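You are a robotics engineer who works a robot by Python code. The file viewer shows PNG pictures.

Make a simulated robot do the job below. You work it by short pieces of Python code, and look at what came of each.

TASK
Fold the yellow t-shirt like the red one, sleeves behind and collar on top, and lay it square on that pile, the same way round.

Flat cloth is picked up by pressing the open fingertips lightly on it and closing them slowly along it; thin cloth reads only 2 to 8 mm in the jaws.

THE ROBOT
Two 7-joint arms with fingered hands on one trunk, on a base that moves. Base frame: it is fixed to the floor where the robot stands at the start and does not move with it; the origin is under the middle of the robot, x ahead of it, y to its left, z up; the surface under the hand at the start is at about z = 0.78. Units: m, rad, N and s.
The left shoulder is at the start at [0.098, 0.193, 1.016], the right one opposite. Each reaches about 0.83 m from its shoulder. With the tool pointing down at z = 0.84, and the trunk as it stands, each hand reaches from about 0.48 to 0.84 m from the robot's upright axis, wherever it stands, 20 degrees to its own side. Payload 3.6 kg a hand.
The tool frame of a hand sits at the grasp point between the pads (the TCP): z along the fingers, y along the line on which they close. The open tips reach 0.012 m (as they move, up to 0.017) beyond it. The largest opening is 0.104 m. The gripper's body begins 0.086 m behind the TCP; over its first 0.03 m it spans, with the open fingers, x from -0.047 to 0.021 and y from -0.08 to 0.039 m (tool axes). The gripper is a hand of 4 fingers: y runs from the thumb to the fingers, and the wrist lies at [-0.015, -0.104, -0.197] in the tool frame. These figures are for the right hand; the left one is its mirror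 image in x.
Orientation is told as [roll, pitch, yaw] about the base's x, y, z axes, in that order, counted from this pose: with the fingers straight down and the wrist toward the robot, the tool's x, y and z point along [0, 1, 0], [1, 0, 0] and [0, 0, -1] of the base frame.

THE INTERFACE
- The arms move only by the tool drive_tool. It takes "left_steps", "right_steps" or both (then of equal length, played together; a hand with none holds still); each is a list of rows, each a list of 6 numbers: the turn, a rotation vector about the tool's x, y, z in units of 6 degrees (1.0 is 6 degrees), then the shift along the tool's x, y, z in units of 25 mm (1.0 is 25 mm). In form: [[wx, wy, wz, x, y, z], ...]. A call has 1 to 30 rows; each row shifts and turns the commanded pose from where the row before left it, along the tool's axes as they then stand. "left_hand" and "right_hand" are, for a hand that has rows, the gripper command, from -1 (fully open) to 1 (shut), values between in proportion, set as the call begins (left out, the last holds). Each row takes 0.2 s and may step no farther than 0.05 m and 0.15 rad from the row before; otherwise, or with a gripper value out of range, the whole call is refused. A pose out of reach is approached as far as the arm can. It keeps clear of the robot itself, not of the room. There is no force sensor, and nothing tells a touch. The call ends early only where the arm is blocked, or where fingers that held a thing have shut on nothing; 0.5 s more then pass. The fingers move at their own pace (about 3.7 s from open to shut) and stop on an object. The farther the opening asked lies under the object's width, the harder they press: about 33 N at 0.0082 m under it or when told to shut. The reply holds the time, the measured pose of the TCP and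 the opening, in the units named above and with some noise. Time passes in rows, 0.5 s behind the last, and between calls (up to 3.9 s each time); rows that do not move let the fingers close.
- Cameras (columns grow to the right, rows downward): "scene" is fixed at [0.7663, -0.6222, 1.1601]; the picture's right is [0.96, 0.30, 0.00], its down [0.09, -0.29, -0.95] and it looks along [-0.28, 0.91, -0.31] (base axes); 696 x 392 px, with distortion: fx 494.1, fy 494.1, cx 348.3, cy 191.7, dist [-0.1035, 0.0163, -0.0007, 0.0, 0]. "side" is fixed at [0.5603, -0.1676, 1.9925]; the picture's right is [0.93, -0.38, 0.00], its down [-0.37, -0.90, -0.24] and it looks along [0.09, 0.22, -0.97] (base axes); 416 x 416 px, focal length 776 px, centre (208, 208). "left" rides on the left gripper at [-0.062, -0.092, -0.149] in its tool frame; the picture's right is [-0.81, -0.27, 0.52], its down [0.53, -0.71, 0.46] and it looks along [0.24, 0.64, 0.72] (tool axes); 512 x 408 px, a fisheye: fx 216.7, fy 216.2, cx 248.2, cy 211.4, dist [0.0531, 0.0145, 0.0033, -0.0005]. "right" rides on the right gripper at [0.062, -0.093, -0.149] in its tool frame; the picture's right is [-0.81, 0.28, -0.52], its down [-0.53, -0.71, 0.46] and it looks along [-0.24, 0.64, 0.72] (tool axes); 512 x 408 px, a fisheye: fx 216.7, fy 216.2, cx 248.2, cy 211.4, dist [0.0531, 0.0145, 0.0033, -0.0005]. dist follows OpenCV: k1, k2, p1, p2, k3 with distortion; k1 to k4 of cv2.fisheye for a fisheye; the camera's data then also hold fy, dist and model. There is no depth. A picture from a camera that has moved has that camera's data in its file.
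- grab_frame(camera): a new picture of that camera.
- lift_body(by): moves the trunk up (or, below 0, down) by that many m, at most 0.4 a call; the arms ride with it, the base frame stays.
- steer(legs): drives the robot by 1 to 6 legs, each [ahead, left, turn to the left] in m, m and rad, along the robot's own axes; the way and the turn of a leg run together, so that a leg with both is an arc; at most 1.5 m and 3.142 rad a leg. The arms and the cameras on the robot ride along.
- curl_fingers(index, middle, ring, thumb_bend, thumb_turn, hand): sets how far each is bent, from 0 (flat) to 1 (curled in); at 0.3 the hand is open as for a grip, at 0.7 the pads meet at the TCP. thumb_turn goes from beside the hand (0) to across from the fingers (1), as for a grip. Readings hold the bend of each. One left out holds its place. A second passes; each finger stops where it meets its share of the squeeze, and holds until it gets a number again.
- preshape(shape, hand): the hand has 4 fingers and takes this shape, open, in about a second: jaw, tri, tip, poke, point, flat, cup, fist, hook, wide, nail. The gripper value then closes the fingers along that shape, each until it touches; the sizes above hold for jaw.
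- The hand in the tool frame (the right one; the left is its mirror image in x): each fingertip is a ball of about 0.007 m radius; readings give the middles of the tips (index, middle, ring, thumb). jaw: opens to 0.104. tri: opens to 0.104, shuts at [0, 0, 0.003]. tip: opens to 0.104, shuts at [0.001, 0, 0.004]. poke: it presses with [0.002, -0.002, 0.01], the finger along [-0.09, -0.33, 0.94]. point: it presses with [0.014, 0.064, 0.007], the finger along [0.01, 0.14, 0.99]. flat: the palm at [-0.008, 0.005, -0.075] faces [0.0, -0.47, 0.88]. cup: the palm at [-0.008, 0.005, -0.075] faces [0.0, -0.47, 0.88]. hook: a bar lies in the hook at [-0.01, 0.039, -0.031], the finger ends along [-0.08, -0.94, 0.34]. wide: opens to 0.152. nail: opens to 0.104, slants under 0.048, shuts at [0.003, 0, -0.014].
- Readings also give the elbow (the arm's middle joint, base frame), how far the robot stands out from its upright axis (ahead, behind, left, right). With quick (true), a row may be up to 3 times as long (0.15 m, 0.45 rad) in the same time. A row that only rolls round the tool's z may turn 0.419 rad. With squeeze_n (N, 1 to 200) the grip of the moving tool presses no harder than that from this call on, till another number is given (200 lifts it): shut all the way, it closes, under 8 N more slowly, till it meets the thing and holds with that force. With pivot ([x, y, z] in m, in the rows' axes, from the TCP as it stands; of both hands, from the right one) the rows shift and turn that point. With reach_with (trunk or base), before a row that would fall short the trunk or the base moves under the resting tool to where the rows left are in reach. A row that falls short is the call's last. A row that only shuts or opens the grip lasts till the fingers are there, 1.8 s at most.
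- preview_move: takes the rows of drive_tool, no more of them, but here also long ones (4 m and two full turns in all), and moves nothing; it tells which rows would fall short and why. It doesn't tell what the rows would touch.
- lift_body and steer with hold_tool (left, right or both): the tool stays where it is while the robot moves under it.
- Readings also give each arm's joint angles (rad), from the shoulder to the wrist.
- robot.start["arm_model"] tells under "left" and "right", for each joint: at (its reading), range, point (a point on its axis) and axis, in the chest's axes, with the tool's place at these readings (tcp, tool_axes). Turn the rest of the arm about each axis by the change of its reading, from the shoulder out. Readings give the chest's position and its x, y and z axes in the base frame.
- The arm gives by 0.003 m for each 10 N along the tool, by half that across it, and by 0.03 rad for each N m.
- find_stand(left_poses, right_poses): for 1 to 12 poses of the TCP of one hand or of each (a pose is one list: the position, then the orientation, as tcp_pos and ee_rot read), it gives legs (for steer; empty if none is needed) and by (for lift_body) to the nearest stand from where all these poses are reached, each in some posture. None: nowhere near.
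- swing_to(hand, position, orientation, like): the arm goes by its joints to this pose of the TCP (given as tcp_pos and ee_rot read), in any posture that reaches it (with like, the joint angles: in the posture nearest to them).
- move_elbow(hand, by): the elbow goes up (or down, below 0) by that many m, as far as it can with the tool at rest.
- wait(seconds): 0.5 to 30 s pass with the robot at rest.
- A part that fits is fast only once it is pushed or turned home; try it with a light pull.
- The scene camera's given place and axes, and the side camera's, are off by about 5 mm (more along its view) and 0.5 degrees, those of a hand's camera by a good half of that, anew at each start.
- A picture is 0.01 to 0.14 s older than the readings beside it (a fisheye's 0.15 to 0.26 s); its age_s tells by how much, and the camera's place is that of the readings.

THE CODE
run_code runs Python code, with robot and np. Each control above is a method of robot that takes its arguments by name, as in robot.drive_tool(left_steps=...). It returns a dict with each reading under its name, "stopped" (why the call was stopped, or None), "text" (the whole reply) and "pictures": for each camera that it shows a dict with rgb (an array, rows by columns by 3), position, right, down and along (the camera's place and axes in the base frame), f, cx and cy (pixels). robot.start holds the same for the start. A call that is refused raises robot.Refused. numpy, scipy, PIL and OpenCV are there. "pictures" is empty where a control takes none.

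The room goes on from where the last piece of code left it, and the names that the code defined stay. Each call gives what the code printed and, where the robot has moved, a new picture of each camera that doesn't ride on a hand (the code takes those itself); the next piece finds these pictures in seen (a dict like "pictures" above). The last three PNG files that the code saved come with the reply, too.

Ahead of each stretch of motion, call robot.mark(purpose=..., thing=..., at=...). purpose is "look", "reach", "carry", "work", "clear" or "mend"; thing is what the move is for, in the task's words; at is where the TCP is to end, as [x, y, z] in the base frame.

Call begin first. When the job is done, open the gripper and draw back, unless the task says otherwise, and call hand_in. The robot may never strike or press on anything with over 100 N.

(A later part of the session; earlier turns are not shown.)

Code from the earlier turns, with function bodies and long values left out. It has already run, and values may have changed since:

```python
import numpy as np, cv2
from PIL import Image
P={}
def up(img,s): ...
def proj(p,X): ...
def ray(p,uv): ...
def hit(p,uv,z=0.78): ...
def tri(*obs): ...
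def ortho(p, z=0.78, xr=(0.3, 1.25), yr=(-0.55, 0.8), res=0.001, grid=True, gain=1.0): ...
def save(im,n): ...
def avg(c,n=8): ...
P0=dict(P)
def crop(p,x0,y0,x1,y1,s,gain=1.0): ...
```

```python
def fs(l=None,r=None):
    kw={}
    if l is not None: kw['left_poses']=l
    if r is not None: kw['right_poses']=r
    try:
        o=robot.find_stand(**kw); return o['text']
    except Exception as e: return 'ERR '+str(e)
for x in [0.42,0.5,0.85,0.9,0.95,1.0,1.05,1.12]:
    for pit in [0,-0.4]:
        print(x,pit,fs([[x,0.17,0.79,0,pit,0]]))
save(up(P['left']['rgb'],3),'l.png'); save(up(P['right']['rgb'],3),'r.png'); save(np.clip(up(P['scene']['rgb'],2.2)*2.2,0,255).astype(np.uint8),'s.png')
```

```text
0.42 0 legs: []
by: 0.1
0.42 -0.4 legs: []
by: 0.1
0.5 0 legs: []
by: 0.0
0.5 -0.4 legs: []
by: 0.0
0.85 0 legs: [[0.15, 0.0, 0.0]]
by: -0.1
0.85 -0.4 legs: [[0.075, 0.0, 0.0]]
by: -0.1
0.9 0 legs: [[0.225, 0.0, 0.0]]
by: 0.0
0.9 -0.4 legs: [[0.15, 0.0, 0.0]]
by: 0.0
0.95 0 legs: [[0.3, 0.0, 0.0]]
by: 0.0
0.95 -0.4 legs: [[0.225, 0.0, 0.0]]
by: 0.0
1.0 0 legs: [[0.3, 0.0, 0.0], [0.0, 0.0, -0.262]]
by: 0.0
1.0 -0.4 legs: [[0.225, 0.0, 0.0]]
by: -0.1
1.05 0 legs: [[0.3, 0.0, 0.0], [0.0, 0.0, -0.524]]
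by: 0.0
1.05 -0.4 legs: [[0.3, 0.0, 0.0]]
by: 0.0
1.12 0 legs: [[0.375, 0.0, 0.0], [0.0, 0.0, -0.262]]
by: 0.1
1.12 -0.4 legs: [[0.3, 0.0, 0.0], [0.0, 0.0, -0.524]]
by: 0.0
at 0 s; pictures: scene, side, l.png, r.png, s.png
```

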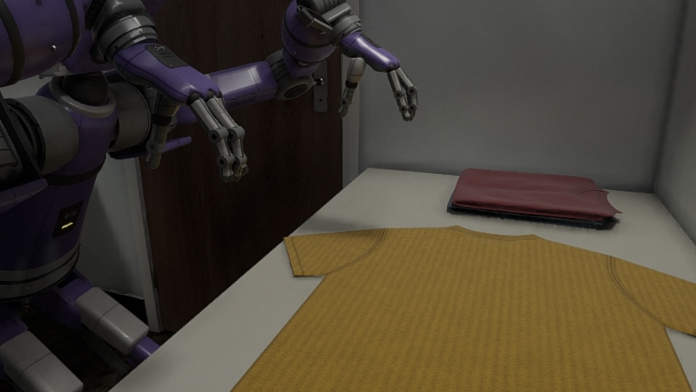

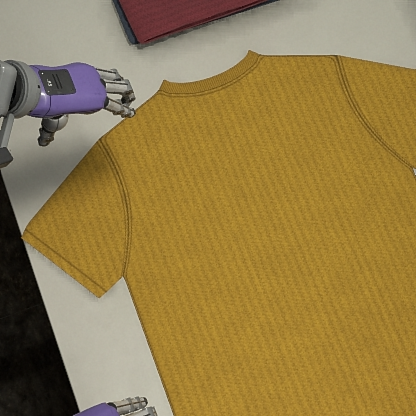

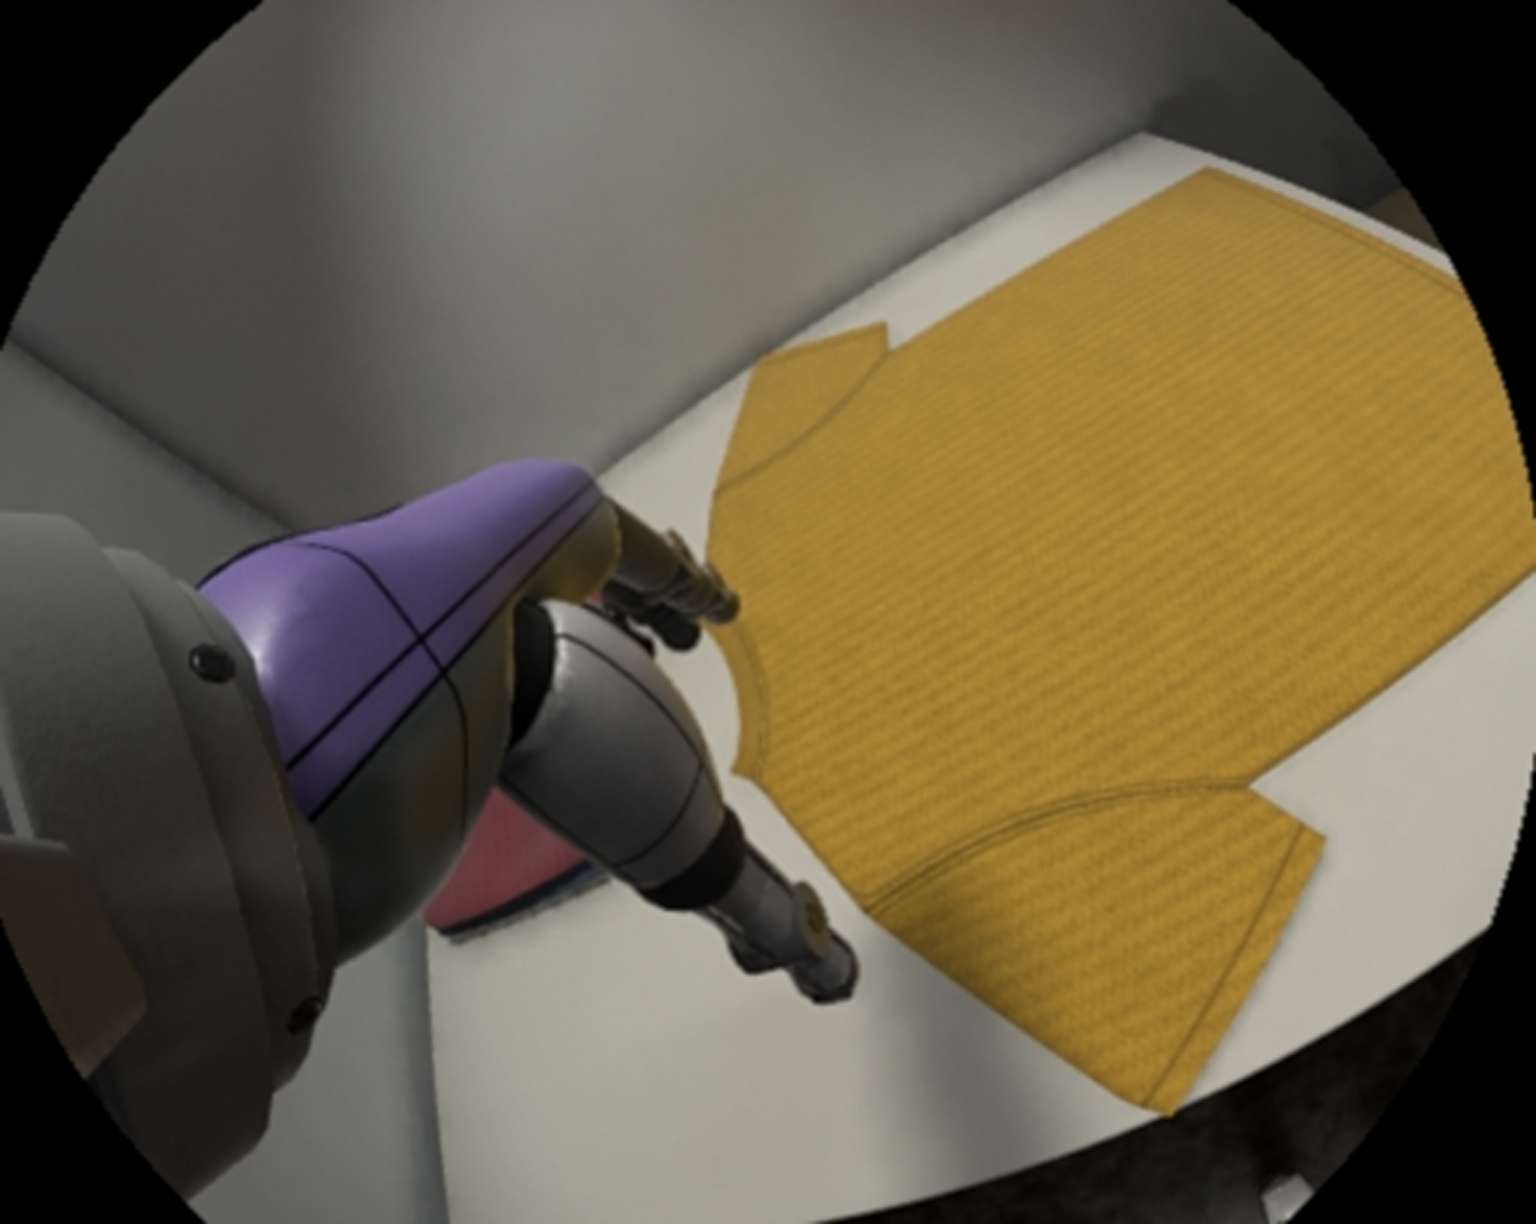

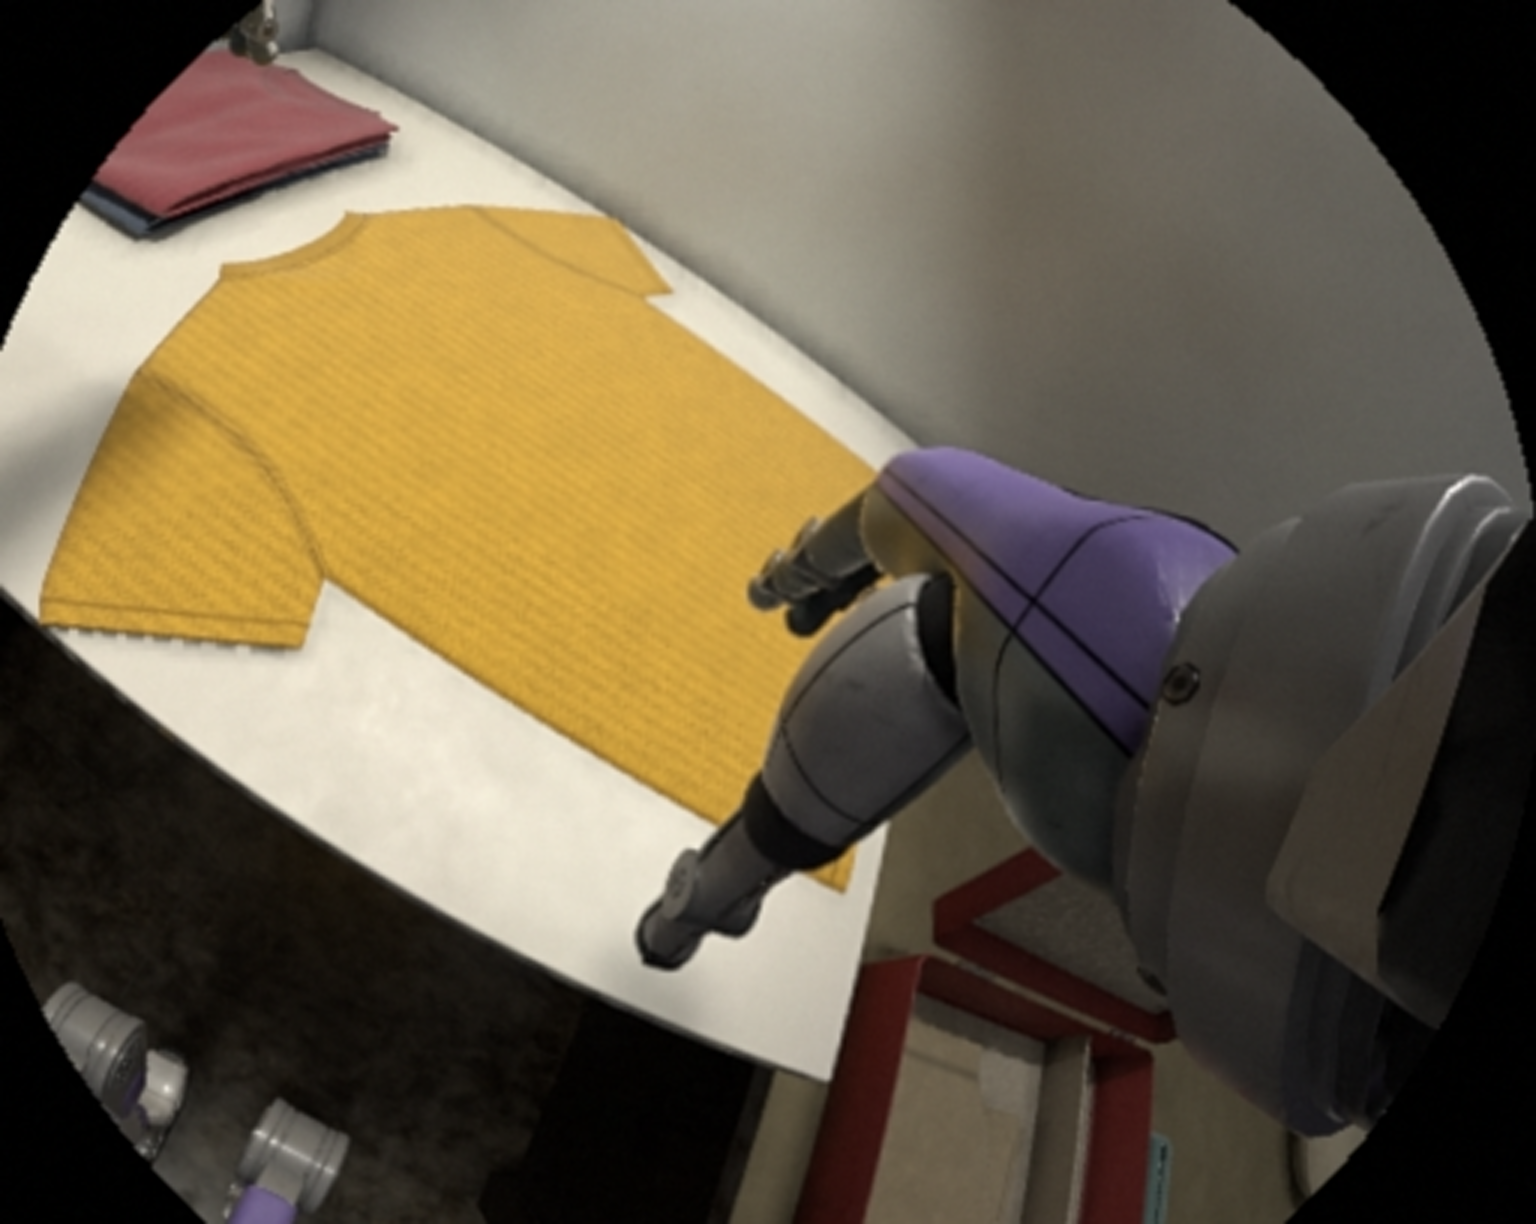

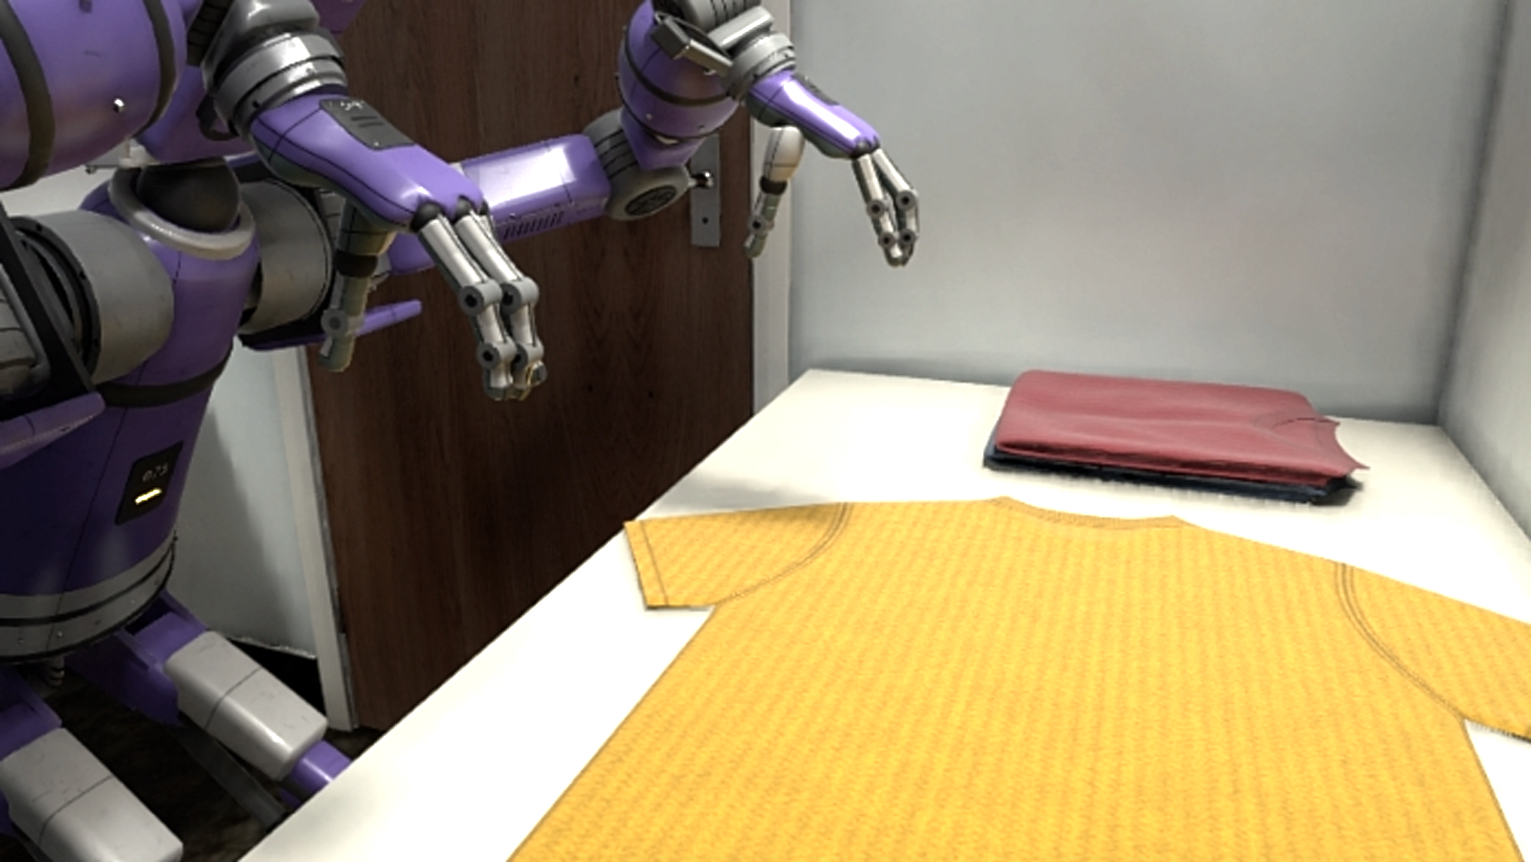

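```python
from scipy.optimize import least_squares
from scipy.spatial.transform import Rotation as Ro
def px(u,v,s): return np.array([(u+0.5)/s-0.5,(v+0.5)/s-0.5])
obs={
 'colN':{'side':px(411,199,2.5),'scene':px(1003,496,2.2),'left':px(732,771,3),'right':px(221,265,3)},
 'colF':{'side':px(624,125,2.5),'scene':px(1173,515,2.2),'right':px(348,212,3)},
 'shN':{'side':px(251,346,2.5),'scene':px(845,502,2.2),'left':px(869,912,3),'right':px(141,369,3)},
 'shF':{'side':px(843,138,2.5),'scene':px(1344,563,2.2),'left':px(714,493,3),'right':px(474,205,3)},
 'slNtop':{'side':px(53,595,2.5),'scene':px(624,523,2.2),'left':px(1173,1117,3),'right':px(39,624,3)},
 'slNbot':{'side':px(249,745,2.5),'scene':px(646,607,2.2),'left':px(1326,838,3),'right':px(301,648,3)},
 'pitN':{'side':px(308,692,2.5),'scene':px(716,604,2.2),'left':px(1250,787,3),'right':px(325,577,3)},
 'pitF':{'side':px(1032,421,2.5),'scene':px(1464,719,2.2),'left':px(891,350,3),'right':px(646,297,3)},
 'slFbot':{'left':px(886,321,3),'right':px(671,292,3)},
 'tabFL':{'scene':px(1437,425,2.2),'right':px(311,48,3)},
}
for k,o in obs.items():
    X,res=tri(*[(P[c],uv) for c,uv in o.items()]); print(k,np.round(X,4),res)
cams=['side','scene','left','right']
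def adj(p,v):
    q=dict(p); R=Ro.from_rotvec(v[3:]).as_matrix(); q['position']=p['position']+v[:3]
    for k in ['right','down','along']: q[k]=R@p[k]
    return q
names=list(obs)
def f(v):
    C={c:adj(P[c],v[6*i:6*i+6]) for i,c in enumerate(cams)}
    zt=v[24]; r=[]
    for j,k in enumerate(names):
        X=np.r_[v[25+2*j:27+2*j],zt+(0 if k.startswith('tab') else 0.003)]
        for c,uv in obs[k].items(): r+=list((proj(C[c],X)-uv)/0.6)
    for i,c in enumerate(cams):
        s=1 if c in('side','scene') else 0.55
        r+=list(v[6*i:6*i+3]/(0.004*s))+list(v[6*i+3:6*i+6]/(0.006*s))
    return np.array(r)
v0=np.r_[np.zeros(24),0.78,np.concatenate([hit(P[list(obs[k])[0]],list(obs[k].values())[0])[:2] for k in names])]
S=least_squares(f,v0); v=S.x
cov=np.linalg.inv(S.jac.T@S.jac)
print('zt',v[24],np.sqrt(cov[24,24]),'cost',S.cost)
for i,c in enumerate(cams): print(c,np.round(v[6*i:6*i+6],4))
for j,k in enumerate(names): print(k,np.round(v[25+2*j:27+2*j],4))
CA={c:v[6*i:6*i+6] for i,c in enumerate(cams)}
C={c:adj(P[c],CA[c]) for c in cams}; ZT=v[24]
print('hemN',hit(C['right'],px(846,893,3),ZT+.003),'hemF',hit(C['left'],px(1208,167,3),ZT+.003))
print('slFtop',hit(C['left'],px(757,358,3),ZT+.003),hit(C['right'],px(617,216,3),ZT+.003))
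print('tab NR',hit(C['right'],px(828,1080,3),ZT),'FR',hit(C['left'],px(1142,131,3),ZT),'NL',hit(C['scene'],px(808,369,2.2),ZT))
def hity(p,uv,y):
    d=ray(p,uv); return p['position']+d*(y-p['position'][1])/d[1]
for uv in [(230,340),(205,400),(175,540),(160,590)]: print('torso',hity(C['scene'],px(*uv,2.2),0.0))
for uv in [(325,725),(350,765)]: print('legL',hity(C['scene'],px(*uv,2.2),0.15))
for uv in [(95,1040),(300,1160),(170,1080)]: print('foot',[np.round(hit(C['right'],px(*uv,3),z),3) for z in (0.08,0.3,0.45)])
for uv in [(590,1000),(480,1200),(770,1080)]: print('panel',np.round(hit(C['right'],px(*uv,3),0),3))
```

```text
colN [0.6957 0.339  0.7855] [array([ 4.2, -0.1]), array([-1.9, -1.1]), array([-0.7,  2. ]), array([0.5, 0.6])]
colF [0.8482 0.3359 0.7849] [array([ 3.8, -0.6]), array([-2.1, -0.8]), array([-0.8,  0.6])]
shN [0.5604 0.2798 0.7877] [array([4.5, 0.9]), array([-0.8, -1.6]), array([-1.4,  0.4]), array([-1.6,  1.9])]
shF [0.981  0.2676 0.7877] [array([4.9, 0.6]), array([-2.7, -2.2]), array([-0.5,  1.3]), array([0.1, 0.7])]
slNtop [0.3869 0.1734 0.7876] [array([ 4.3, -0.3]), array([-1.6, -1.3]), array([-1.8,  0.3]), array([-1.3,  2.2])]
slNbot [0.4679 0.0371 0.7884] [array([ 3.8, -0.2]), array([-0.8, -2.5]), array([-1.4,  1.3]), array([-0.2,  2.7])]
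pitN [0.5142 0.0551 0.789 ] [array([ 3.9, -0.8]), array([-2. , -2.4]), array([-1.6,  0.5]), array([-0.3,  2.6])]
pitF [1.0126 0.0418 0.7869] [array([ 5. , -0.1]), array([-4.9, -3.6]), array([-1. ,  1.4]), array([0.8, 1.4])]
slFbot [1.0249 0.0259 0.8096] [array([0.4, 0.9]), array([ 0.7, -0.6])]
tabFL [1.179  0.7395 0.7733] [array([-0.1,  0.2]), array([ 0. , -0.1])]
zt 0.7854313715327872 0.002642082999526896 cost 22.85113346240319
side [ 0.0014  0.0008  0.0004 -0.003  -0.0056 -0.0021]
scene [-0.0011  0.0051 -0.      0.0019 -0.0019  0.0022]
left [ 0.0029  0.0016 -0.0012  0.0013  0.0005  0.0036]
right [-0.003  -0.0034  0.0011  0.0014 -0.0007 -0.0038]
colN [0.6976 0.3371]
colF [0.8499 0.3324]
shN [0.5629 0.2794]
shF [0.9831 0.2679]
slNtop [0.3896 0.1725]
slNbot [0.4708 0.0365]
pitN [0.517  0.0546]
pitF [1.0149 0.041 ]
slFbot [1.0614 0.0243]
tabFL [1.1667 0.7183]
hemN [ 0.50956766 -0.35677235  0.78843137] hemF [ 0.99788107 -0.36969727  0.78843137]
slFtop [1.15536235 0.15544899 0.78843137] [1.15972119 0.15835665 0.78843137]
tab NR [ 0.37858588 -0.37991671  0.78543137] FR [ 1.13498051 -0.40349734  0.78543137] NL [0.40471021 0.7259235  0.78543137]
torso [0.15354576 0.         0.97443555]
torso [0.11930002 0.         0.92455807]
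torso [0.06045439 0.         0.79819943]
torso [0.03152852 0.         0.74736104]
legL [0.04945412 0.15       0.52460534]
legL [0.07374457 0.15       0.48116075]
foot [array([0.06 , 0.198, 0.08 ]), array([0.116, 0.139, 0.3  ]), array([0.154, 0.1  , 0.45 ])]
foot [array([ 0.053, -0.124,  0.08 ]), array([ 0.11 , -0.117,  0.3  ]), array([ 0.149, -0.112,  0.45 ])]
foot [array([0.068, 0.082, 0.08 ]), array([0.122, 0.047, 0.3  ]), array([0.159, 0.023, 0.45 ])]
panel [ 0.459 -0.451  0.   ]
panel [ 0.079 -0.403  0.   ]
panel [ 0.435 -0.849  0.   ]
at 0 s; pictures: none, as the robot has not moved
```

```python
def cs(u,v): return np.array([430+(u+.5)/7-.5,150+(v+.5)/7-.5])
def cr(u,v): return np.array([10+(u+.5)/9-.5,(v+.5)/9-.5])
print('collar tip R',tri((C['scene'],cs(1348,438)),(C['right'],cr(1107,385))))
print('collar tip R2',tri((C['scene'],cs(1348,438)),(C['right'],cr(1047,340))))
print('collar tip L',tri((C['scene'],cs(1253,295)),(C['right'],cr(800,210))))
print('near R corner',tri((C['scene'],cs(160,368)),(C['right'],cr(400,648)),(C['side'],px(350,107,2.5))))
print('near L corner',tri((C['scene'],cs(255,135)),(C['left'],px(427,918,3))))
for z in (0.81,0.82,0.83):
    print(z,[np.round(hit(C['scene'],cs(*uv),z),3)[:2] for uv in [(160,365),(260,130),(1130,203),(1253,295),(1348,438),(1255,465)]])
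a=[ortho(C[c],z=0.82,xr=(0.6,1.15),yr=(0.33,0.8),res=0.001,gain=g) for c,g in [('scene',1.7),('right',1),('left',1.5),('side',1.2)]]
save(np.hstack(a),'pile.png')
```

```text
collar tip R (array([1.02467146, 0.4211648 , 0.8145124 ]), [array([-1.7,  3.5]), array([ 0.5, -2.1])])
collar tip R2 (array([1.03758709, 0.46598036, 0.80608552]), [array([-0.3,  0.7]), array([ 0.1, -0.4])])
collar tip L (array([1.0357768 , 0.61250713, 0.80692863]), [array([-0.2,  0.5]), array([ 0.1, -0.3])])
near R corner (array([0.68248469, 0.40099303, 0.81412358]), [array([-0.2,  0.4]), array([-0.5, -0.5]), array([0.7, 0.4])])
near L corner (array([0.69211698, 0.65869835, 0.82442179]), [array([ 0.5, -0.5]), array([0.5, 0.5])])
0.81 [array([0.681, 0.419]), array([0.689, 0.715]), array([1.01 , 0.714]), array([1.034, 0.606]), array([1.036, 0.459]), array([1.003, 0.425])]
0.82 [array([0.684, 0.389]), array([0.692, 0.677]), array([1.003, 0.676]), array([1.027, 0.571]), array([1.028, 0.428]), array([0.997, 0.395])]
0.83 [array([0.686, 0.36 ]), array([0.694, 0.639]), array([0.996, 0.638]), array([1.019, 0.536]), array([1.021, 0.397]), array([0.99 , 0.365])]
at 0 s; pictures: pile.png
```

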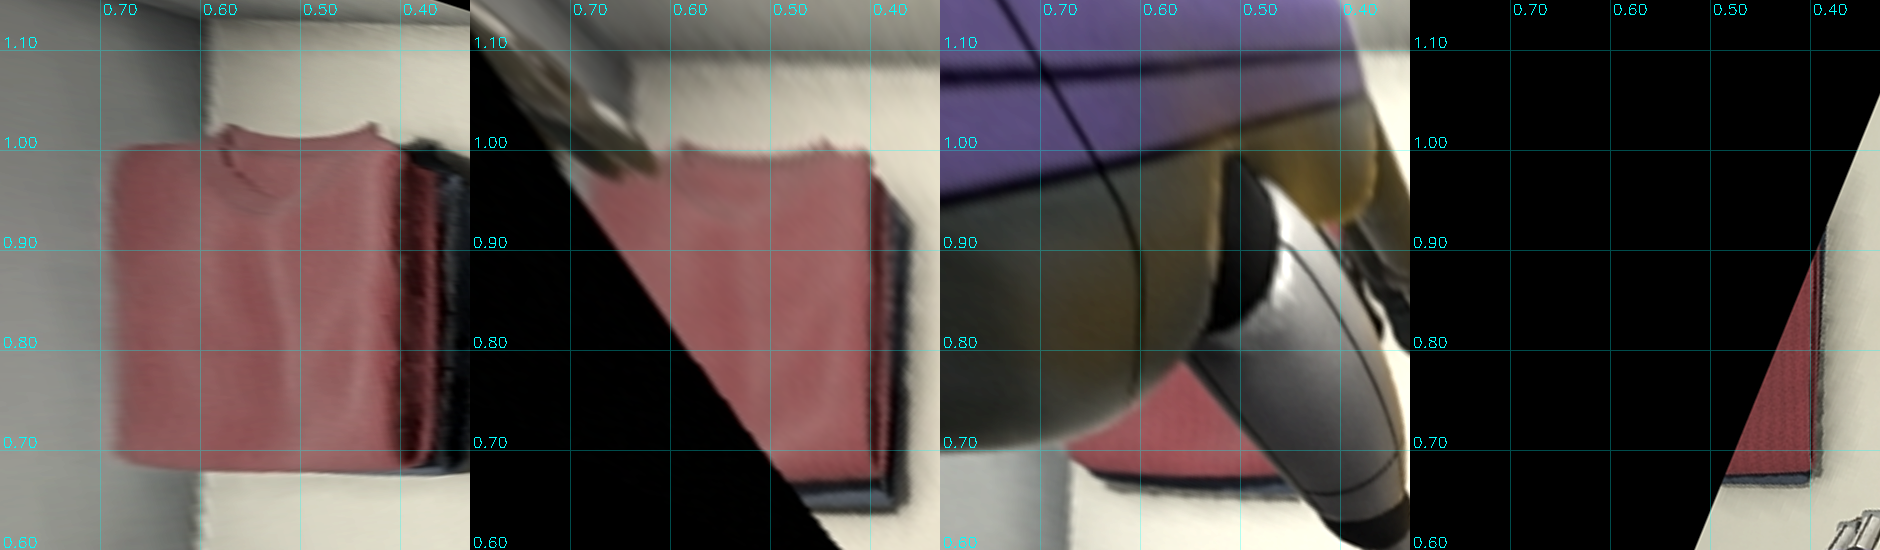

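```python
R0=np.array([[0,1,0],[1,0,0],[0,0,-1.]]).T
def Rm(rpy): return Ro.from_euler('xyz',rpy).as_matrix()@R0
def rpy_of(R): return Ro.from_matrix(R@R0.T).as_euler('xyz')
AM=robot.start['arm_model']
def fk(h,q):
    m=AM[h]; R=np.eye(3); t=np.zeros(3); pts=[]
    for i in range(7):
        a=np.array(m['axis'][i]); a=a/np.linalg.norm(a); p=np.array(m['point'][i])
        pts.append(R@p+t)
        Ri=Ro.from_rotvec(a*(q[i]-m['at'][i])).as_matrix()
        t=t+R@(p-Ri@p); R=R@Ri
    return R@np.array(m['tcp'])+t, R@np.array(m['tool_axes']).T, pts
CH0=(np.array(robot.start['chest position']),np.array(robot.start['chest axes']).T)
def chest(base,ch=None):
    ch=ch or CH0
    Rz=Ro.from_euler('z',base[2]).as_matrix(); return Rz@ch[0]+np.r_[base[:2],0],Rz@ch[1]
def ik(h,pos,rpy,base=(0,0,0),q0=None,ch=None):
    cp,cR=chest(np.array(base,float),ch); pt=cR.T@(np.array(pos)-cp); Rt=cR.T@Rm(rpy)
    m=AM[h]; lo,hi=np.array(m['range']).T; lo=lo+0.03;hi=hi-0.03
    q0=np.clip(np.array(m['at'] if q0 is None else q0),lo+1e-3,hi-1e-3)
    def f(q):
        p,R,_=fk(h,q); return np.r_[(p-pt),0.2*Ro.from_matrix(R@Rt.T).as_rotvec(),0.002*(q-q0)]
    s=least_squares(f,q0,bounds=(lo,hi)); r=f(s.x)
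    pts=[cR@p+cp for p in fk(h,s.x)[2]]
    return dict(err=round(float(np.linalg.norm(r[:6])),4),q=np.round(s.x,2),elbow=np.round(pts[3],3),wrist=np.round(pts[5],3))
ST=dict(robot.start)
CMD={h:(np.array(ST[h+'_tcp_pos']),Rm(ST[h+'_ee_rot'])) for h in('left','right')}
def rows_of(start,poses):
    p,R=start; rows=[]
    for (p2,R2) in poses:
        rows.append(list(np.r_[Ro.from_matrix(R.T@R2).as_rotvec()/np.radians(6),R.T@(p2-p)/0.025])); p,R=p2,R2
    return [[float(x) for x in r] for r in rows]
from scipy.interpolate import CubicSpline, PchipInterpolator
def path(start,way,n,ease=True):
    # way: list of (pos,rpy); smooth curve through them, n rows
    pts=[np.r_[start[0],rpy_of(start[1])]]+[np.r_[p,r] for p,r in way]; pts=np.array(pts)
    d=np.r_[0,np.cumsum([max(np.linalg.norm(a[:3]),0.25*np.linalg.norm(a[3:]),1e-4) for a in np.diff(pts,axis=0)])]
    f=PchipInterpolator(d/d[-1],pts); t=np.arange(1,n+1)/n
    if ease: t=0.5*t+0.5*(0.5-0.5*np.cos(np.pi*t))
    return [(v[:3],Rm(v[3:])) for v in f(t)]
def show(o,keys=None):
    for k in keys or ['stopped','clock','left_tcp_pos','left_ee_rot','left_grip_width','left_fingertips','left_elbow','right_tcp_pos','right_ee_rot','right_grip_width','right_fingertips','right_elbow','robot x, y, heading','chest position']:
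        print(k,':',o.get(k))
def preview(L=None,R=None):
    kw={}
    if L is not None: kw['left_steps']=rows_of(CMD['left'],L)
    if R is not None: kw['right_steps']=rows_of(CMD['right'],R)
    return robot.preview_move(**kw)['text']
def drive(L=None,R=None,gl=None,gr=None,**kw):
    global ST
    if L is not None: kw['left_steps']=rows_of(CMD['left'],L)
    if R is not None: kw['right_steps']=rows_of(CMD['right'],R)
    if gl is not None: kw['left_hand']=gl
    if gr is not None: kw['right_hand']=gr
    o=robot.drive_tool(**kw); ST=o
    if L is not None: CMD['left']=L[-1]
    if R is not None: CMD['right']=R[-1]
    if o['stopped']: print('STOPPED',o['text'])
    return o
def gv(w): return float(1-2*w/0.104)
for b in [(0,0,0),(0.05,-0.05,0)]:
  print(b)
  for pos,rpy in [((0.445,0.155,0.8),(0,0,0)),((0.445,0.155,0.8),(0,0,0.5)),((0.64,0.15,0.95),(0,0,0)),((0.82,0.145,0.81),(0,0,0)),((0.82,0.145,0.81),(0,0.4,0)),((0.82,0.145,0.81),(0,-0.3,0))]:
    print(pos,rpy,ik('left',pos,rpy,b))
  for pos,rpy in [((0.55,-0.33,0.8),(0,0,0)),((0.70,-0.33,0.81),(0,0,0)),((0.70,-0.33,0.81),(0,0.4,0))]:
    print(pos,rpy,ik('right',pos,rpy,b))
print('far')
for b in [(0.25,-0.05,0),(0.25,-0.05,-0.26),(0.27,0.0,-0.2)]:
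  print(b)
  for x in (1.05,1.07,1.09):
    for pit in (0,-0.15): print(x,pit,ik('left',(x,0.14,0.8),(0,pit,0),b))
  print(ik('right',(0.97,-0.34,0.8),(0,0,0),b))
L=path(CMD['left'],[((0.445,0.155,0.86),(0,0,0)),((0.445,0.155,0.8),(0,0,0))],10)
R=path(CMD['right'],[((0.55,-0.33,0.86),(0,0,0)),((0.55,-0.33,0.8),(0,0,0))],10)
print(preview(L,R))
```

```text
(0, 0, 0)
(0.445, 0.155, 0.8) (0, 0, 0) {'err': 0.0039, 'q': array([ 1.96,  1.05, -1.37,  2.48,  0.85, -1.55,  1.39]), 'elbow': array([0.273, 0.449, 0.976]), 'wrist': array([0.346, 0.17 , 0.999])}
(0.445, 0.155, 0.8) (0, 0, 0.5) {'err': 0.0, 'q': array([ 1.97,  0.84, -1.39,  2.45,  0.86, -1.98,  1.92]), 'elbow': array([0.322, 0.405, 0.964]), 'wrist': array([0.346, 0.118, 0.997])}
(0.64, 0.15, 0.95) (0, 0, 0) {'err': 0.0, 'q': array([ 2.3 ,  0.68, -1.26,  1.61,  1.14, -1.52,  0.87]), 'elbow': array([0.356, 0.368, 1.045]), 'wrist': array([0.536, 0.165, 1.147])}
(0.82, 0.145, 0.81) (0, 0, 0) {'err': 0.0116, 'q': array([ 2.17,  0.04, -1.3 ,  0.2 ,  1.17, -0.9 ,  0.2 ]), 'elbow': array([0.41 , 0.177, 1.009]), 'wrist': array([0.699, 0.161, 1.003])}
(0.82, 0.145, 0.81) (0, 0.4, 0) {'err': 0.0683, 'q': array([ 2.19,  0.04, -1.23,  0.2 ,  1.17, -1.12,  0.18]), 'elbow': array([0.411, 0.178, 1.018]), 'wrist': array([0.7  , 0.164, 1.02 ])}
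(0.82, 0.145, 0.81) (0, -0.3, 0) {'err': 0.0001, 'q': array([ 2.06,  0.36, -1.39,  0.88,  0.78, -0.78,  0.76]), 'elbow': array([0.397, 0.276, 0.973]), 'wrist': array([0.662, 0.16 , 0.968])}
(0.55, -0.33, 0.8) (0, 0, 0) {'err': 0.0, 'q': array([ 2.22,  1.35, -1.63,  1.97, -2.02,  1.01, -2.38]), 'elbow': array([ 0.196, -0.49 ,  1.014]), 'wrist': array([ 0.446, -0.345,  0.997])}
(0.7, -0.33, 0.81) (0, 0, 0) {'err': 0.0001, 'q': array([ 2.17,  0.89, -1.52,  1.25, -1.86,  0.97, -2.71]), 'elbow': array([ 0.315, -0.418,  1.008]), 'wrist': array([ 0.596, -0.345,  1.007])}
(0.7, -0.33, 0.81) (0, 0.4, 0) {'err': 0.0155, 'q': array([ 2.27,  0.59, -1.65,  0.72, -1.57,  1.29, -2.97]), 'elbow': array([ 0.373, -0.342,  1.029]), 'wrist': array([ 0.662, -0.335,  1.031])}
(0.05, -0.05, 0)
(0.445, 0.155, 0.8) (0, 0, 0) {'err': 0.0384, 'q': array([ 2.02,  1.3 , -1.38,  2.48,  1.07, -1.39,  1.2 ]), 'elbow': array([0.258, 0.435, 0.999]), 'wrist': array([0.395, 0.18 , 1.008])}
(0.445, 0.155, 0.8) (0, 0, 0.5) {'err': 0.0345, 'q': array([ 1.99,  1.  , -1.37,  2.48,  1.  , -1.94,  1.85]), 'elbow': array([0.335, 0.391, 0.978]), 'wrist': array([0.395, 0.109, 1.006])}
(0.64, 0.15, 0.95) (0, 0, 0) {'err': 0.0, 'q': array([ 2.28,  0.9 , -1.22,  1.84,  1.2 , -1.55,  0.88]), 'elbow': array([0.362, 0.37 , 1.039]), 'wrist': array([0.536, 0.165, 1.147])}
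(0.82, 0.145, 0.81) (0, 0, 0) {'err': 0.0001, 'q': array([ 2.11,  0.44, -1.33,  0.88,  1.09, -1.06,  0.48]), 'elbow': array([0.441, 0.25 , 0.99 ]), 'wrist': array([0.715, 0.16 , 1.007])}
(0.82, 0.145, 0.81) (0, 0.4, 0) {'err': 0.034, 'q': array([ 2.21,  0.12, -1.25,  0.2 ,  1.23, -1.25,  0.08]), 'elbow': array([0.461, 0.151, 1.022]), 'wrist': array([0.75 , 0.158, 1.028])}
(0.82, 0.145, 0.81) (0, -0.3, 0) {'err': 0.0, 'q': array([ 1.99,  0.63, -1.34,  1.28,  0.71, -0.88,  0.85]), 'elbow': array([0.411, 0.304, 0.962]), 'wrist': array([0.662, 0.16 , 0.968])}
(0.55, -0.33, 0.8) (0, 0, 0) {'err': 0.0, 'q': array([ 2.22,  1.38, -1.65,  2.24, -2.14,  1.12, -2.15]), 'elbow': array([ 0.235, -0.543,  1.014]), 'wrist': array([ 0.446, -0.345,  0.997])}
(0.7, -0.33, 0.81) (0, 0, 0) {'err': 0.0, 'q': array([ 2.2 ,  0.99, -1.58,  1.6 , -1.99,  1.04, -2.41]), 'elbow': array([ 0.343, -0.487,  1.013]), 'wrist': array([ 0.596, -0.345,  1.007])}
(0.7, -0.33, 0.81) (0, 0.4, 0) {'err': 0.0001, 'q': array([ 2.21,  0.71, -1.5 ,  1.09, -1.7 ,  1.4 , -2.76]), 'elbow': array([ 0.403, -0.425,  1.017]), 'wrist': array([ 0.681, -0.345,  1.032])}
far
(0.25, -0.05, 0)
1.05 0 {'err': 0.0003, 'q': array([ 2.13,  0.23, -1.31,  0.45,  1.16, -0.97,  0.25]), 'elbow': array([0.657, 0.186, 0.996]), 'wrist': array([0.945, 0.155, 0.997])}
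1.05 -0.15 {'err': 0.0001, 'q': array([ 2.07,  0.42, -1.36,  0.85,  0.99, -0.88,  0.54]), 'elbow': array([0.642, 0.244, 0.978]), 'wrist': array([0.917, 0.155, 0.979])}
1.07 0 {'err': 0.0113, 'q': array([ 2.15,  0.11, -1.27,  0.2 ,  1.2 , -0.88,  0.11]), 'elbow': array([0.661, 0.15 , 1.004]), 'wrist': array([0.95 , 0.154, 0.993])}
1.07 -0.15 {'err': 0.0002, 'q': array([ 2.09,  0.3 , -1.34,  0.59,  1.07, -0.82,  0.39]), 'elbow': array([0.652, 0.207, 0.984]), 'wrist': array([0.937, 0.155, 0.979])}
1.09 0 {'err': 0.0259, 'q': array([ 2.14,  0.11, -1.27,  0.2 ,  1.19, -0.83,  0.12]), 'elbow': array([0.66 , 0.149, 1.001]), 'wrist': array([0.95 , 0.153, 0.988])}
1.09 -0.15 {'err': 0.0062, 'q': array([ 2.13,  0.12, -1.28,  0.21,  1.18, -0.73,  0.13]), 'elbow': array([0.66 , 0.151, 0.995]), 'wrist': array([0.949, 0.155, 0.977])}
{'err': 0.0001, 'q': array([ 2.17,  0.78, -1.54,  1.19, -1.89,  0.96, -2.64]), 'elbow': array([ 0.589, -0.442,  1.004]), 'wrist': array([ 0.866, -0.355,  0.997])}
(0.25, -0.05, -0.26)
1.05 0 {'err': 0.0, 'q': array([ 2.05,  0.81, -1.31,  1.01,  1.1 , -1.05,  0.51]), 'elbow': array([0.673, 0.251, 0.985]), 'wrist': array([0.946, 0.155, 0.997])}
1.05 -0.15 {'err': 0.0, 'q': array([ 2.  ,  0.91, -1.32,  1.21,  0.94, -0.93,  0.7 ]), 'elbow': array([0.656, 0.279, 0.977]), 'wrist': array([0.917, 0.155, 0.98 ])}
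1.07 0 {'err': 0.0001, 'q': array([ 2.07,  0.72, -1.3 ,  0.82,  1.13, -1.02,  0.4 ]), 'elbow': array([0.685, 0.224, 0.987]), 'wrist': array([0.965, 0.155, 0.997])}
1.07 -0.15 {'err': 0.0, 'q': array([ 2.02,  0.84, -1.32,  1.07,  0.98, -0.9 ,  0.61]), 'elbow': array([0.667, 0.259, 0.977]), 'wrist': array([0.937, 0.155, 0.98 ])}
1.09 0 {'err': 0.0002, 'q': array([ 2.1 ,  0.59, -1.28,  0.55,  1.18, -0.98,  0.24]), 'elbow': array([0.697, 0.185, 0.993]), 'wrist': array([0.985, 0.155, 0.997])}
1.09 -0.15 {'err': 0.0001, 'q': array([ 2.04,  0.76, -1.31,  0.89,  1.03, -0.86,  0.51]), 'elbow': array([0.679, 0.235, 0.979]), 'wrist': array([0.957, 0.155, 0.979])}
{'err': 0.0002, 'q': array([ 2.16,  0.27, -1.51,  0.76, -1.82,  0.94, -2.85]), 'elbow': array([ 0.578, -0.393,  1.001]), 'wrist': array([ 0.865, -0.355,  0.997])}
(0.27, 0.0, -0.2)
1.05 0 {'err': 0.0, 'q': array([ 2.07,  0.69, -1.34,  1.1 ,  1.02, -1.11,  0.67]), 'elbow': array([0.691, 0.291, 0.983]), 'wrist': array([0.946, 0.155, 0.997])}
1.05 -0.15 {'err': 0.0, 'q': array([ 2.01,  0.78, -1.35,  1.29,  0.84, -1.02,  0.85]), 'elbow': array([0.677, 0.317, 0.973]), 'wrist': array([0.917, 0.155, 0.98 ])}
1.07 0 {'err': 0.0001, 'q': array([ 2.08,  0.61, -1.34,  0.93,  1.05, -1.07,  0.58]), 'elbow': array([0.7  , 0.269, 0.986]), 'wrist': array([0.966, 0.155, 0.997])}
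1.07 -0.15 {'err': 0.0, 'q': array([ 2.03,  0.72, -1.35,  1.15,  0.88, -0.98,  0.78]), 'elbow': array([0.686, 0.299, 0.975]), 'wrist': array([0.937, 0.155, 0.98 ])}
1.09 0 {'err': 0.0001, 'q': array([ 2.1 ,  0.51, -1.33,  0.72,  1.09, -1.02,  0.46]), 'elbow': array([0.708, 0.239, 0.99 ]), 'wrist': array([0.985, 0.155, 0.997])}
1.09 -0.15 {'err': 0.0, 'q': array([ 2.05,  0.64, -1.35,  1.  ,  0.92, -0.93,  0.69]), 'elbow': array([0.695, 0.278, 0.977]), 'wrist': array([0.957, 0.155, 0.98 ])}
{'err': 0.0001, 'q': array([ 2.15,  0.53, -1.5 ,  0.97, -1.82,  0.95, -2.85]), 'elbow': array([ 0.579, -0.395,  0.999]), 'wrist': array([ 0.865, -0.355,  0.997])}
every row is in reach
left fingertips at the last pose, as now bent (base frame): [[0.503, 0.149, 0.797], [0.504, 0.166, 0.796], [0.505, 0.183, 0.8], [0.386, 0.155, 0.798]]
right fingertips at the last pose, as now bent (base frame): [[0.608, -0.324, 0.797], [0.609, -0.341, 0.796], [0.609, -0.358, 0.8], [0.491, -0.33, 0.798]]
at 0 s; pictures: scene, side
```

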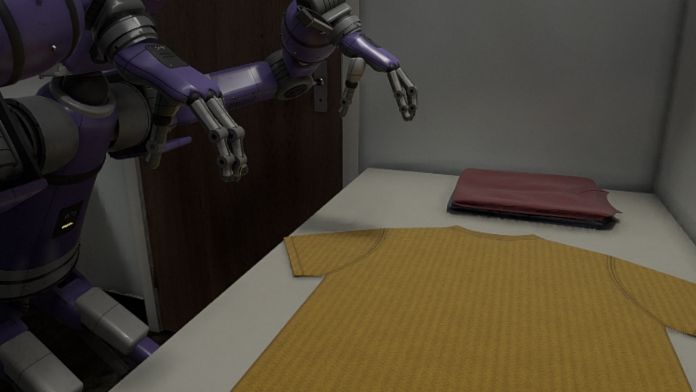

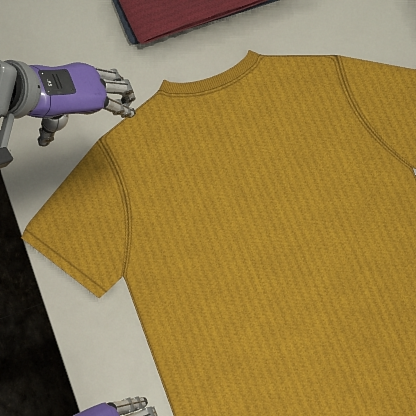

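```python
gL=np.array([0.448,0.152]); gR=np.array([0.547,-0.328])
L=path(CMD['left'],[((0.455,0.158,0.89),(0,0,0.17)),((*gL,0.822),(0,0,0.2))],13)
R=path(CMD['right'],[((0.538,-0.315,0.89),(0,0,0)),((*gR,0.822),(0,0,0))],13)
print(preview(L,R))
robot.mark(purpose='reach',thing='near sleeve and near hem corner of the yellow t-shirt',at=[0.448,0.152,0.8])
o=drive(L,R,gv(0.045),gv(0.042)); show(o)
def cam(c,n=3): return adj(avg(c,n),CA[c]) if c in('side','scene') else hadj(c,avg(c,n))
def hadj(c,p):
    # carry the start correction along in the camera's own axes
    A0=np.array([P0[c][k] for k in('right','down','along')]).T; A=np.array([p[k] for k in('right','down','along')]).T
    T=A@A0.T; return adj(p,np.r_[T@CA[c][:3],T@CA[c][3:]])
H={c:cam(c) for c in('left','right')}
save(np.hstack([up(H['left']['rgb'],1.8),up(H['right']['rgb'],1.8)]),'hands.png')
```

```text
every row is in reach
left fingertips at the last pose, as now bent (base frame): [[0.506, 0.157, 0.819], [0.504, 0.174, 0.818], [0.501, 0.191, 0.822], [0.39, 0.14, 0.82]]
right fingertips at the last pose, as now bent (base frame): [[0.605, -0.322, 0.819], [0.606, -0.339, 0.818], [0.606, -0.356, 0.822], [0.488, -0.328, 0.82]]
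stopped : None
clock : 3.1
left_tcp_pos : [0.448, 0.1515, 0.8224]
left_ee_rot : [-0.005, 0.003, 0.195]
left_grip_width : 0.0437
left_fingertips : [[-0.0063, 0.0292, 0.0043], [0.0111, 0.0289, 0.0043], [0.027, 0.0307, -0.0001], [0.0006, -0.0297, 0.0035]]
left_elbow : [0.299, 0.432, 0.992]
right_tcp_pos : [0.5466, -0.3279, 0.8217]
right_ee_rot : [0.0, 0.0, 0.0]
right_grip_width : 0.0418
right_fingertips : [[0.0054, 0.0283, 0.0039], [-0.0112, 0.0287, 0.004], [-0.0269, 0.029, -0.0001], [-0.0009, -0.0278, 0.0031]]
right_elbow : [0.194, -0.491, 1.014]
robot x, y, heading : [-0.0025, 0.0023, 0.002]
chest position : [0.0817, -0.0, 1.0269]
at 3 s; pictures: scene, side, hands.png
```

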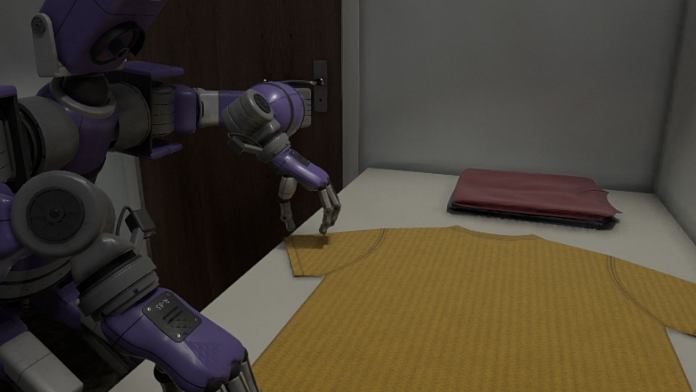

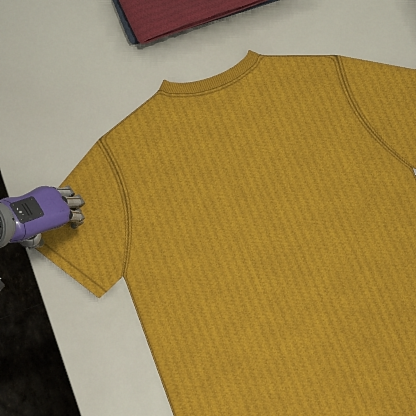

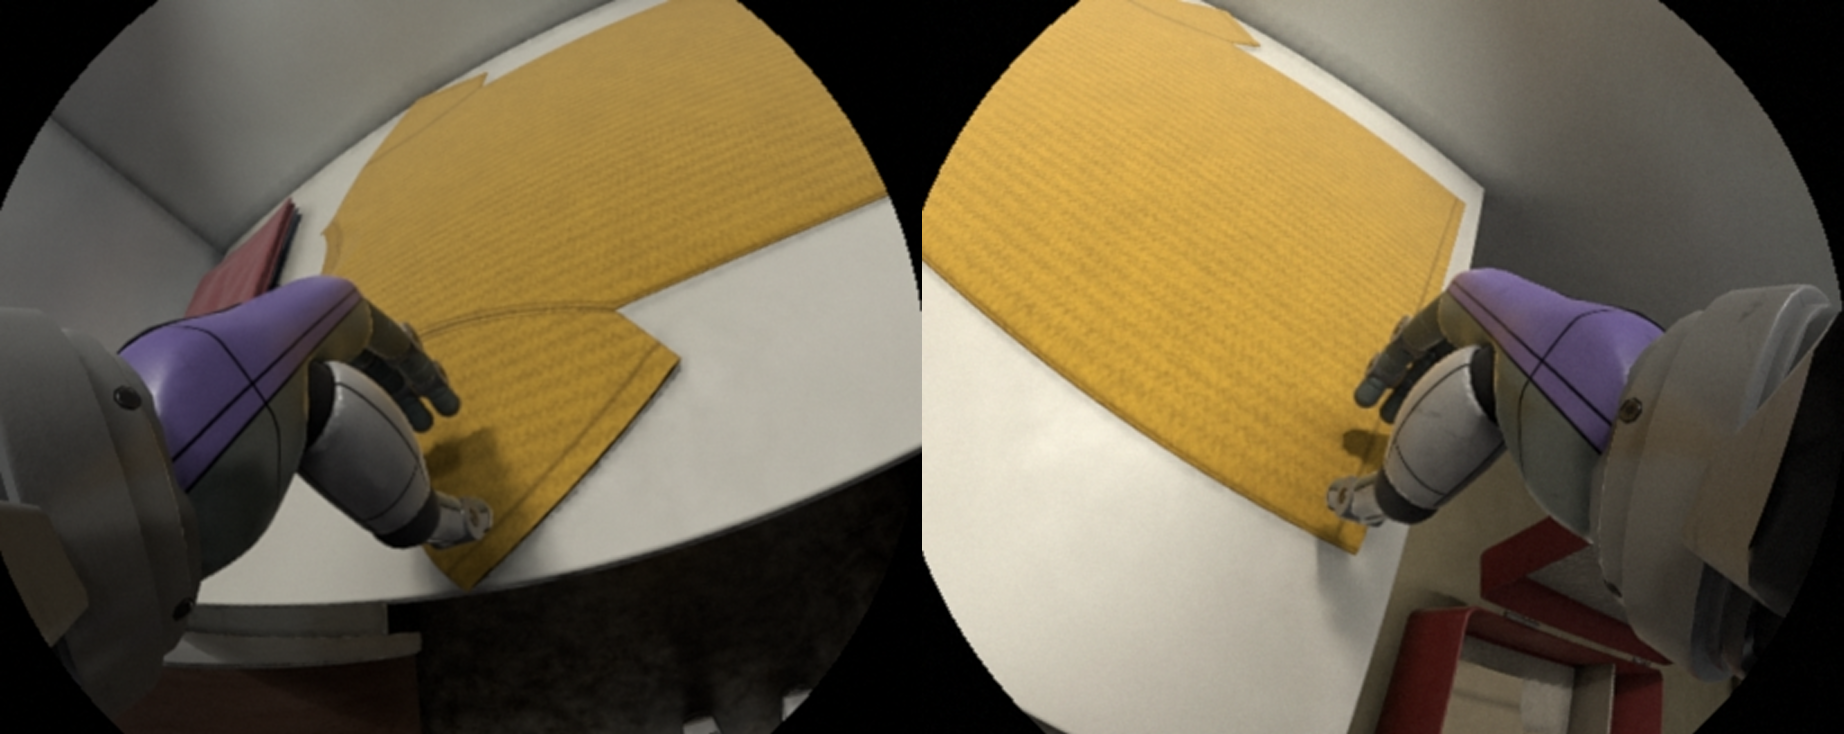

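```python
oL={'slNtop':px(468,590,1.8),'slNbot':px(681,358,1.8),'pitN':px(618,308,1.8),'slFbot':px(486,73,1.8)}
oR={'hemN':px(1356-922,555,1.8),'hemF':px(1466-922,203,1.8),'slFbot':px(1260-922,45,1.8),'tabFR':px(1484-922,189,1.8)}
obs['hemN']={'right':px(846,893,3)}; obs['hemF']={'left':px(1208,167,3)}; obs['tabFR']={'left':px(1142,131,3)}
Hraw={c:avg(c,2) for c in('left','right')}
for k in oL: print(k,tri((H['left'],oL[k]),*[(C[c],uv) for c,uv in obs[k].items()]))
for k in oR: print(k,tri((H['right'],oR[k]),*[(C[c],uv) for c,uv in obs[k].items()]))
names=list(obs)
def f(v):
    Cc={c:adj(P0[c],v[6*i:6*i+6]) for i,c in enumerate(cams)}
    for i,c in enumerate(cams): CA[c]=v[6*i:6*i+6]
    Hh={c:hadj(c,Hraw[c]) for c in Hraw}
    zt=v[24]; r=[]
    for j,k in enumerate(names):
        X=np.r_[v[25+2*j:27+2*j],zt+(0 if k.startswith('tab') else 0.003)]
        for c,uv in obs[k].items(): r+=list((proj(Cc[c],X)-uv)/0.6)
        if k in oL: r+=list((proj(Hh['left'],X)-oL[k])/0.8)
        if k in oR: r+=list((proj(Hh['right'],X)-oR[k])/0.8)
    for i,c in enumerate(cams):
        s=1 if c in('side','scene') else 0.55
        r+=list(v[6*i:6*i+3]/(0.004*s))+list(v[6*i+3:6*i+6]/(0.006*s))
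    return np.array(r)
v0=np.r_[np.zeros(24),0.78,np.concatenate([hit(P0[list(obs[k])[0]],list(obs[k].values())[0])[:2] for k in names])]
S=least_squares(f,v0); v=S.x; f(v)
cov=np.linalg.inv(S.jac.T@S.jac)
print('zt',v[24],np.sqrt(cov[24,24]),'cost',S.cost)
for i,c in enumerate(cams): print(c,np.round(v[6*i:6*i+6],4))
for j,k in enumerate(names): print(k,np.round(v[25+2*j:27+2*j],4))
C={c:adj(P0[c],CA[c]) for c in cams}; ZT=v[24]
```

```text
slNtop (array([0.39013949, 0.17220944, 0.78860945]), [array([-0.5,  1.8]), array([ 0.3, -0.1]), array([-0.4,  0.1]), array([-0. , -0.7]), array([ 0.2, -0.4])])
slNbot (array([0.47084848, 0.03638173, 0.78852764]), [array([-0.1,  0.9]), array([-0.1,  0. ]), array([ 0.5, -0.2]), array([0.4, 0.2]), array([0.4, 0. ])])
pitN (array([0.51694075, 0.05426861, 0.78893737]), [array([-1.1,  0.2]), array([-0. , -0.6]), array([-0.6,  0.1]), array([ 0.2, -0.6]), array([0.2, 0.4])])
slFbot (array([1.05430606, 0.02470013, 0.79231889]), [array([-0.4, -0.4]), array([0. , 0.8]), array([0.4, 0.1])])
hemN (array([ 0.50764611, -0.35669603,  0.78980862]), [array([-0.4, -1.6]), array([0.2, 0.7])])
hemF (array([ 1.00015731, -0.37193919,  0.78669821]), [array([0., 0.]), array([0., 0.])])
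slFbot (array([1.06020889, 0.02390076, 0.78973853]), [array([-0.5, -0.3]), array([-0.3,  0.6]), array([0.9, 0.3])])
tabFR (array([ 1.13605336, -0.40403132,  0.78346996]), [array([ 0.4, -0.2]), array([0. , 0.4])])
zt 0.7849005654840288 0.0019719133400165414 cost 28.392835285131437
side [ 0.0015  0.0007  0.0005 -0.0029 -0.0066 -0.0023]
scene [-0.0004  0.0048 -0.      0.0016 -0.0024  0.0013]
left [ 0.0033  0.0027 -0.0017 -0.0001 -0.001   0.0038]
right [-0.0022 -0.0029  0.0016  0.0002 -0.0008 -0.0045]
colN [0.6991 0.3376]
colF [0.8516 0.3329]
shN [0.5642 0.2799]
shF [0.9849 0.2684]
slNtop [0.3912 0.1728]
slNbot [0.472  0.0368]
pitN [0.5182 0.0547]
pitF [1.0167 0.0412]
slFbot [1.0651 0.0243]
tabFL [1.1689 0.7186]
hemN [ 0.5087 -0.3583]
hemF [ 1.0011 -0.3716]
tabFR [ 1.1374 -0.4039]
at 3 s; pictures: none, as the robot has not moved
```

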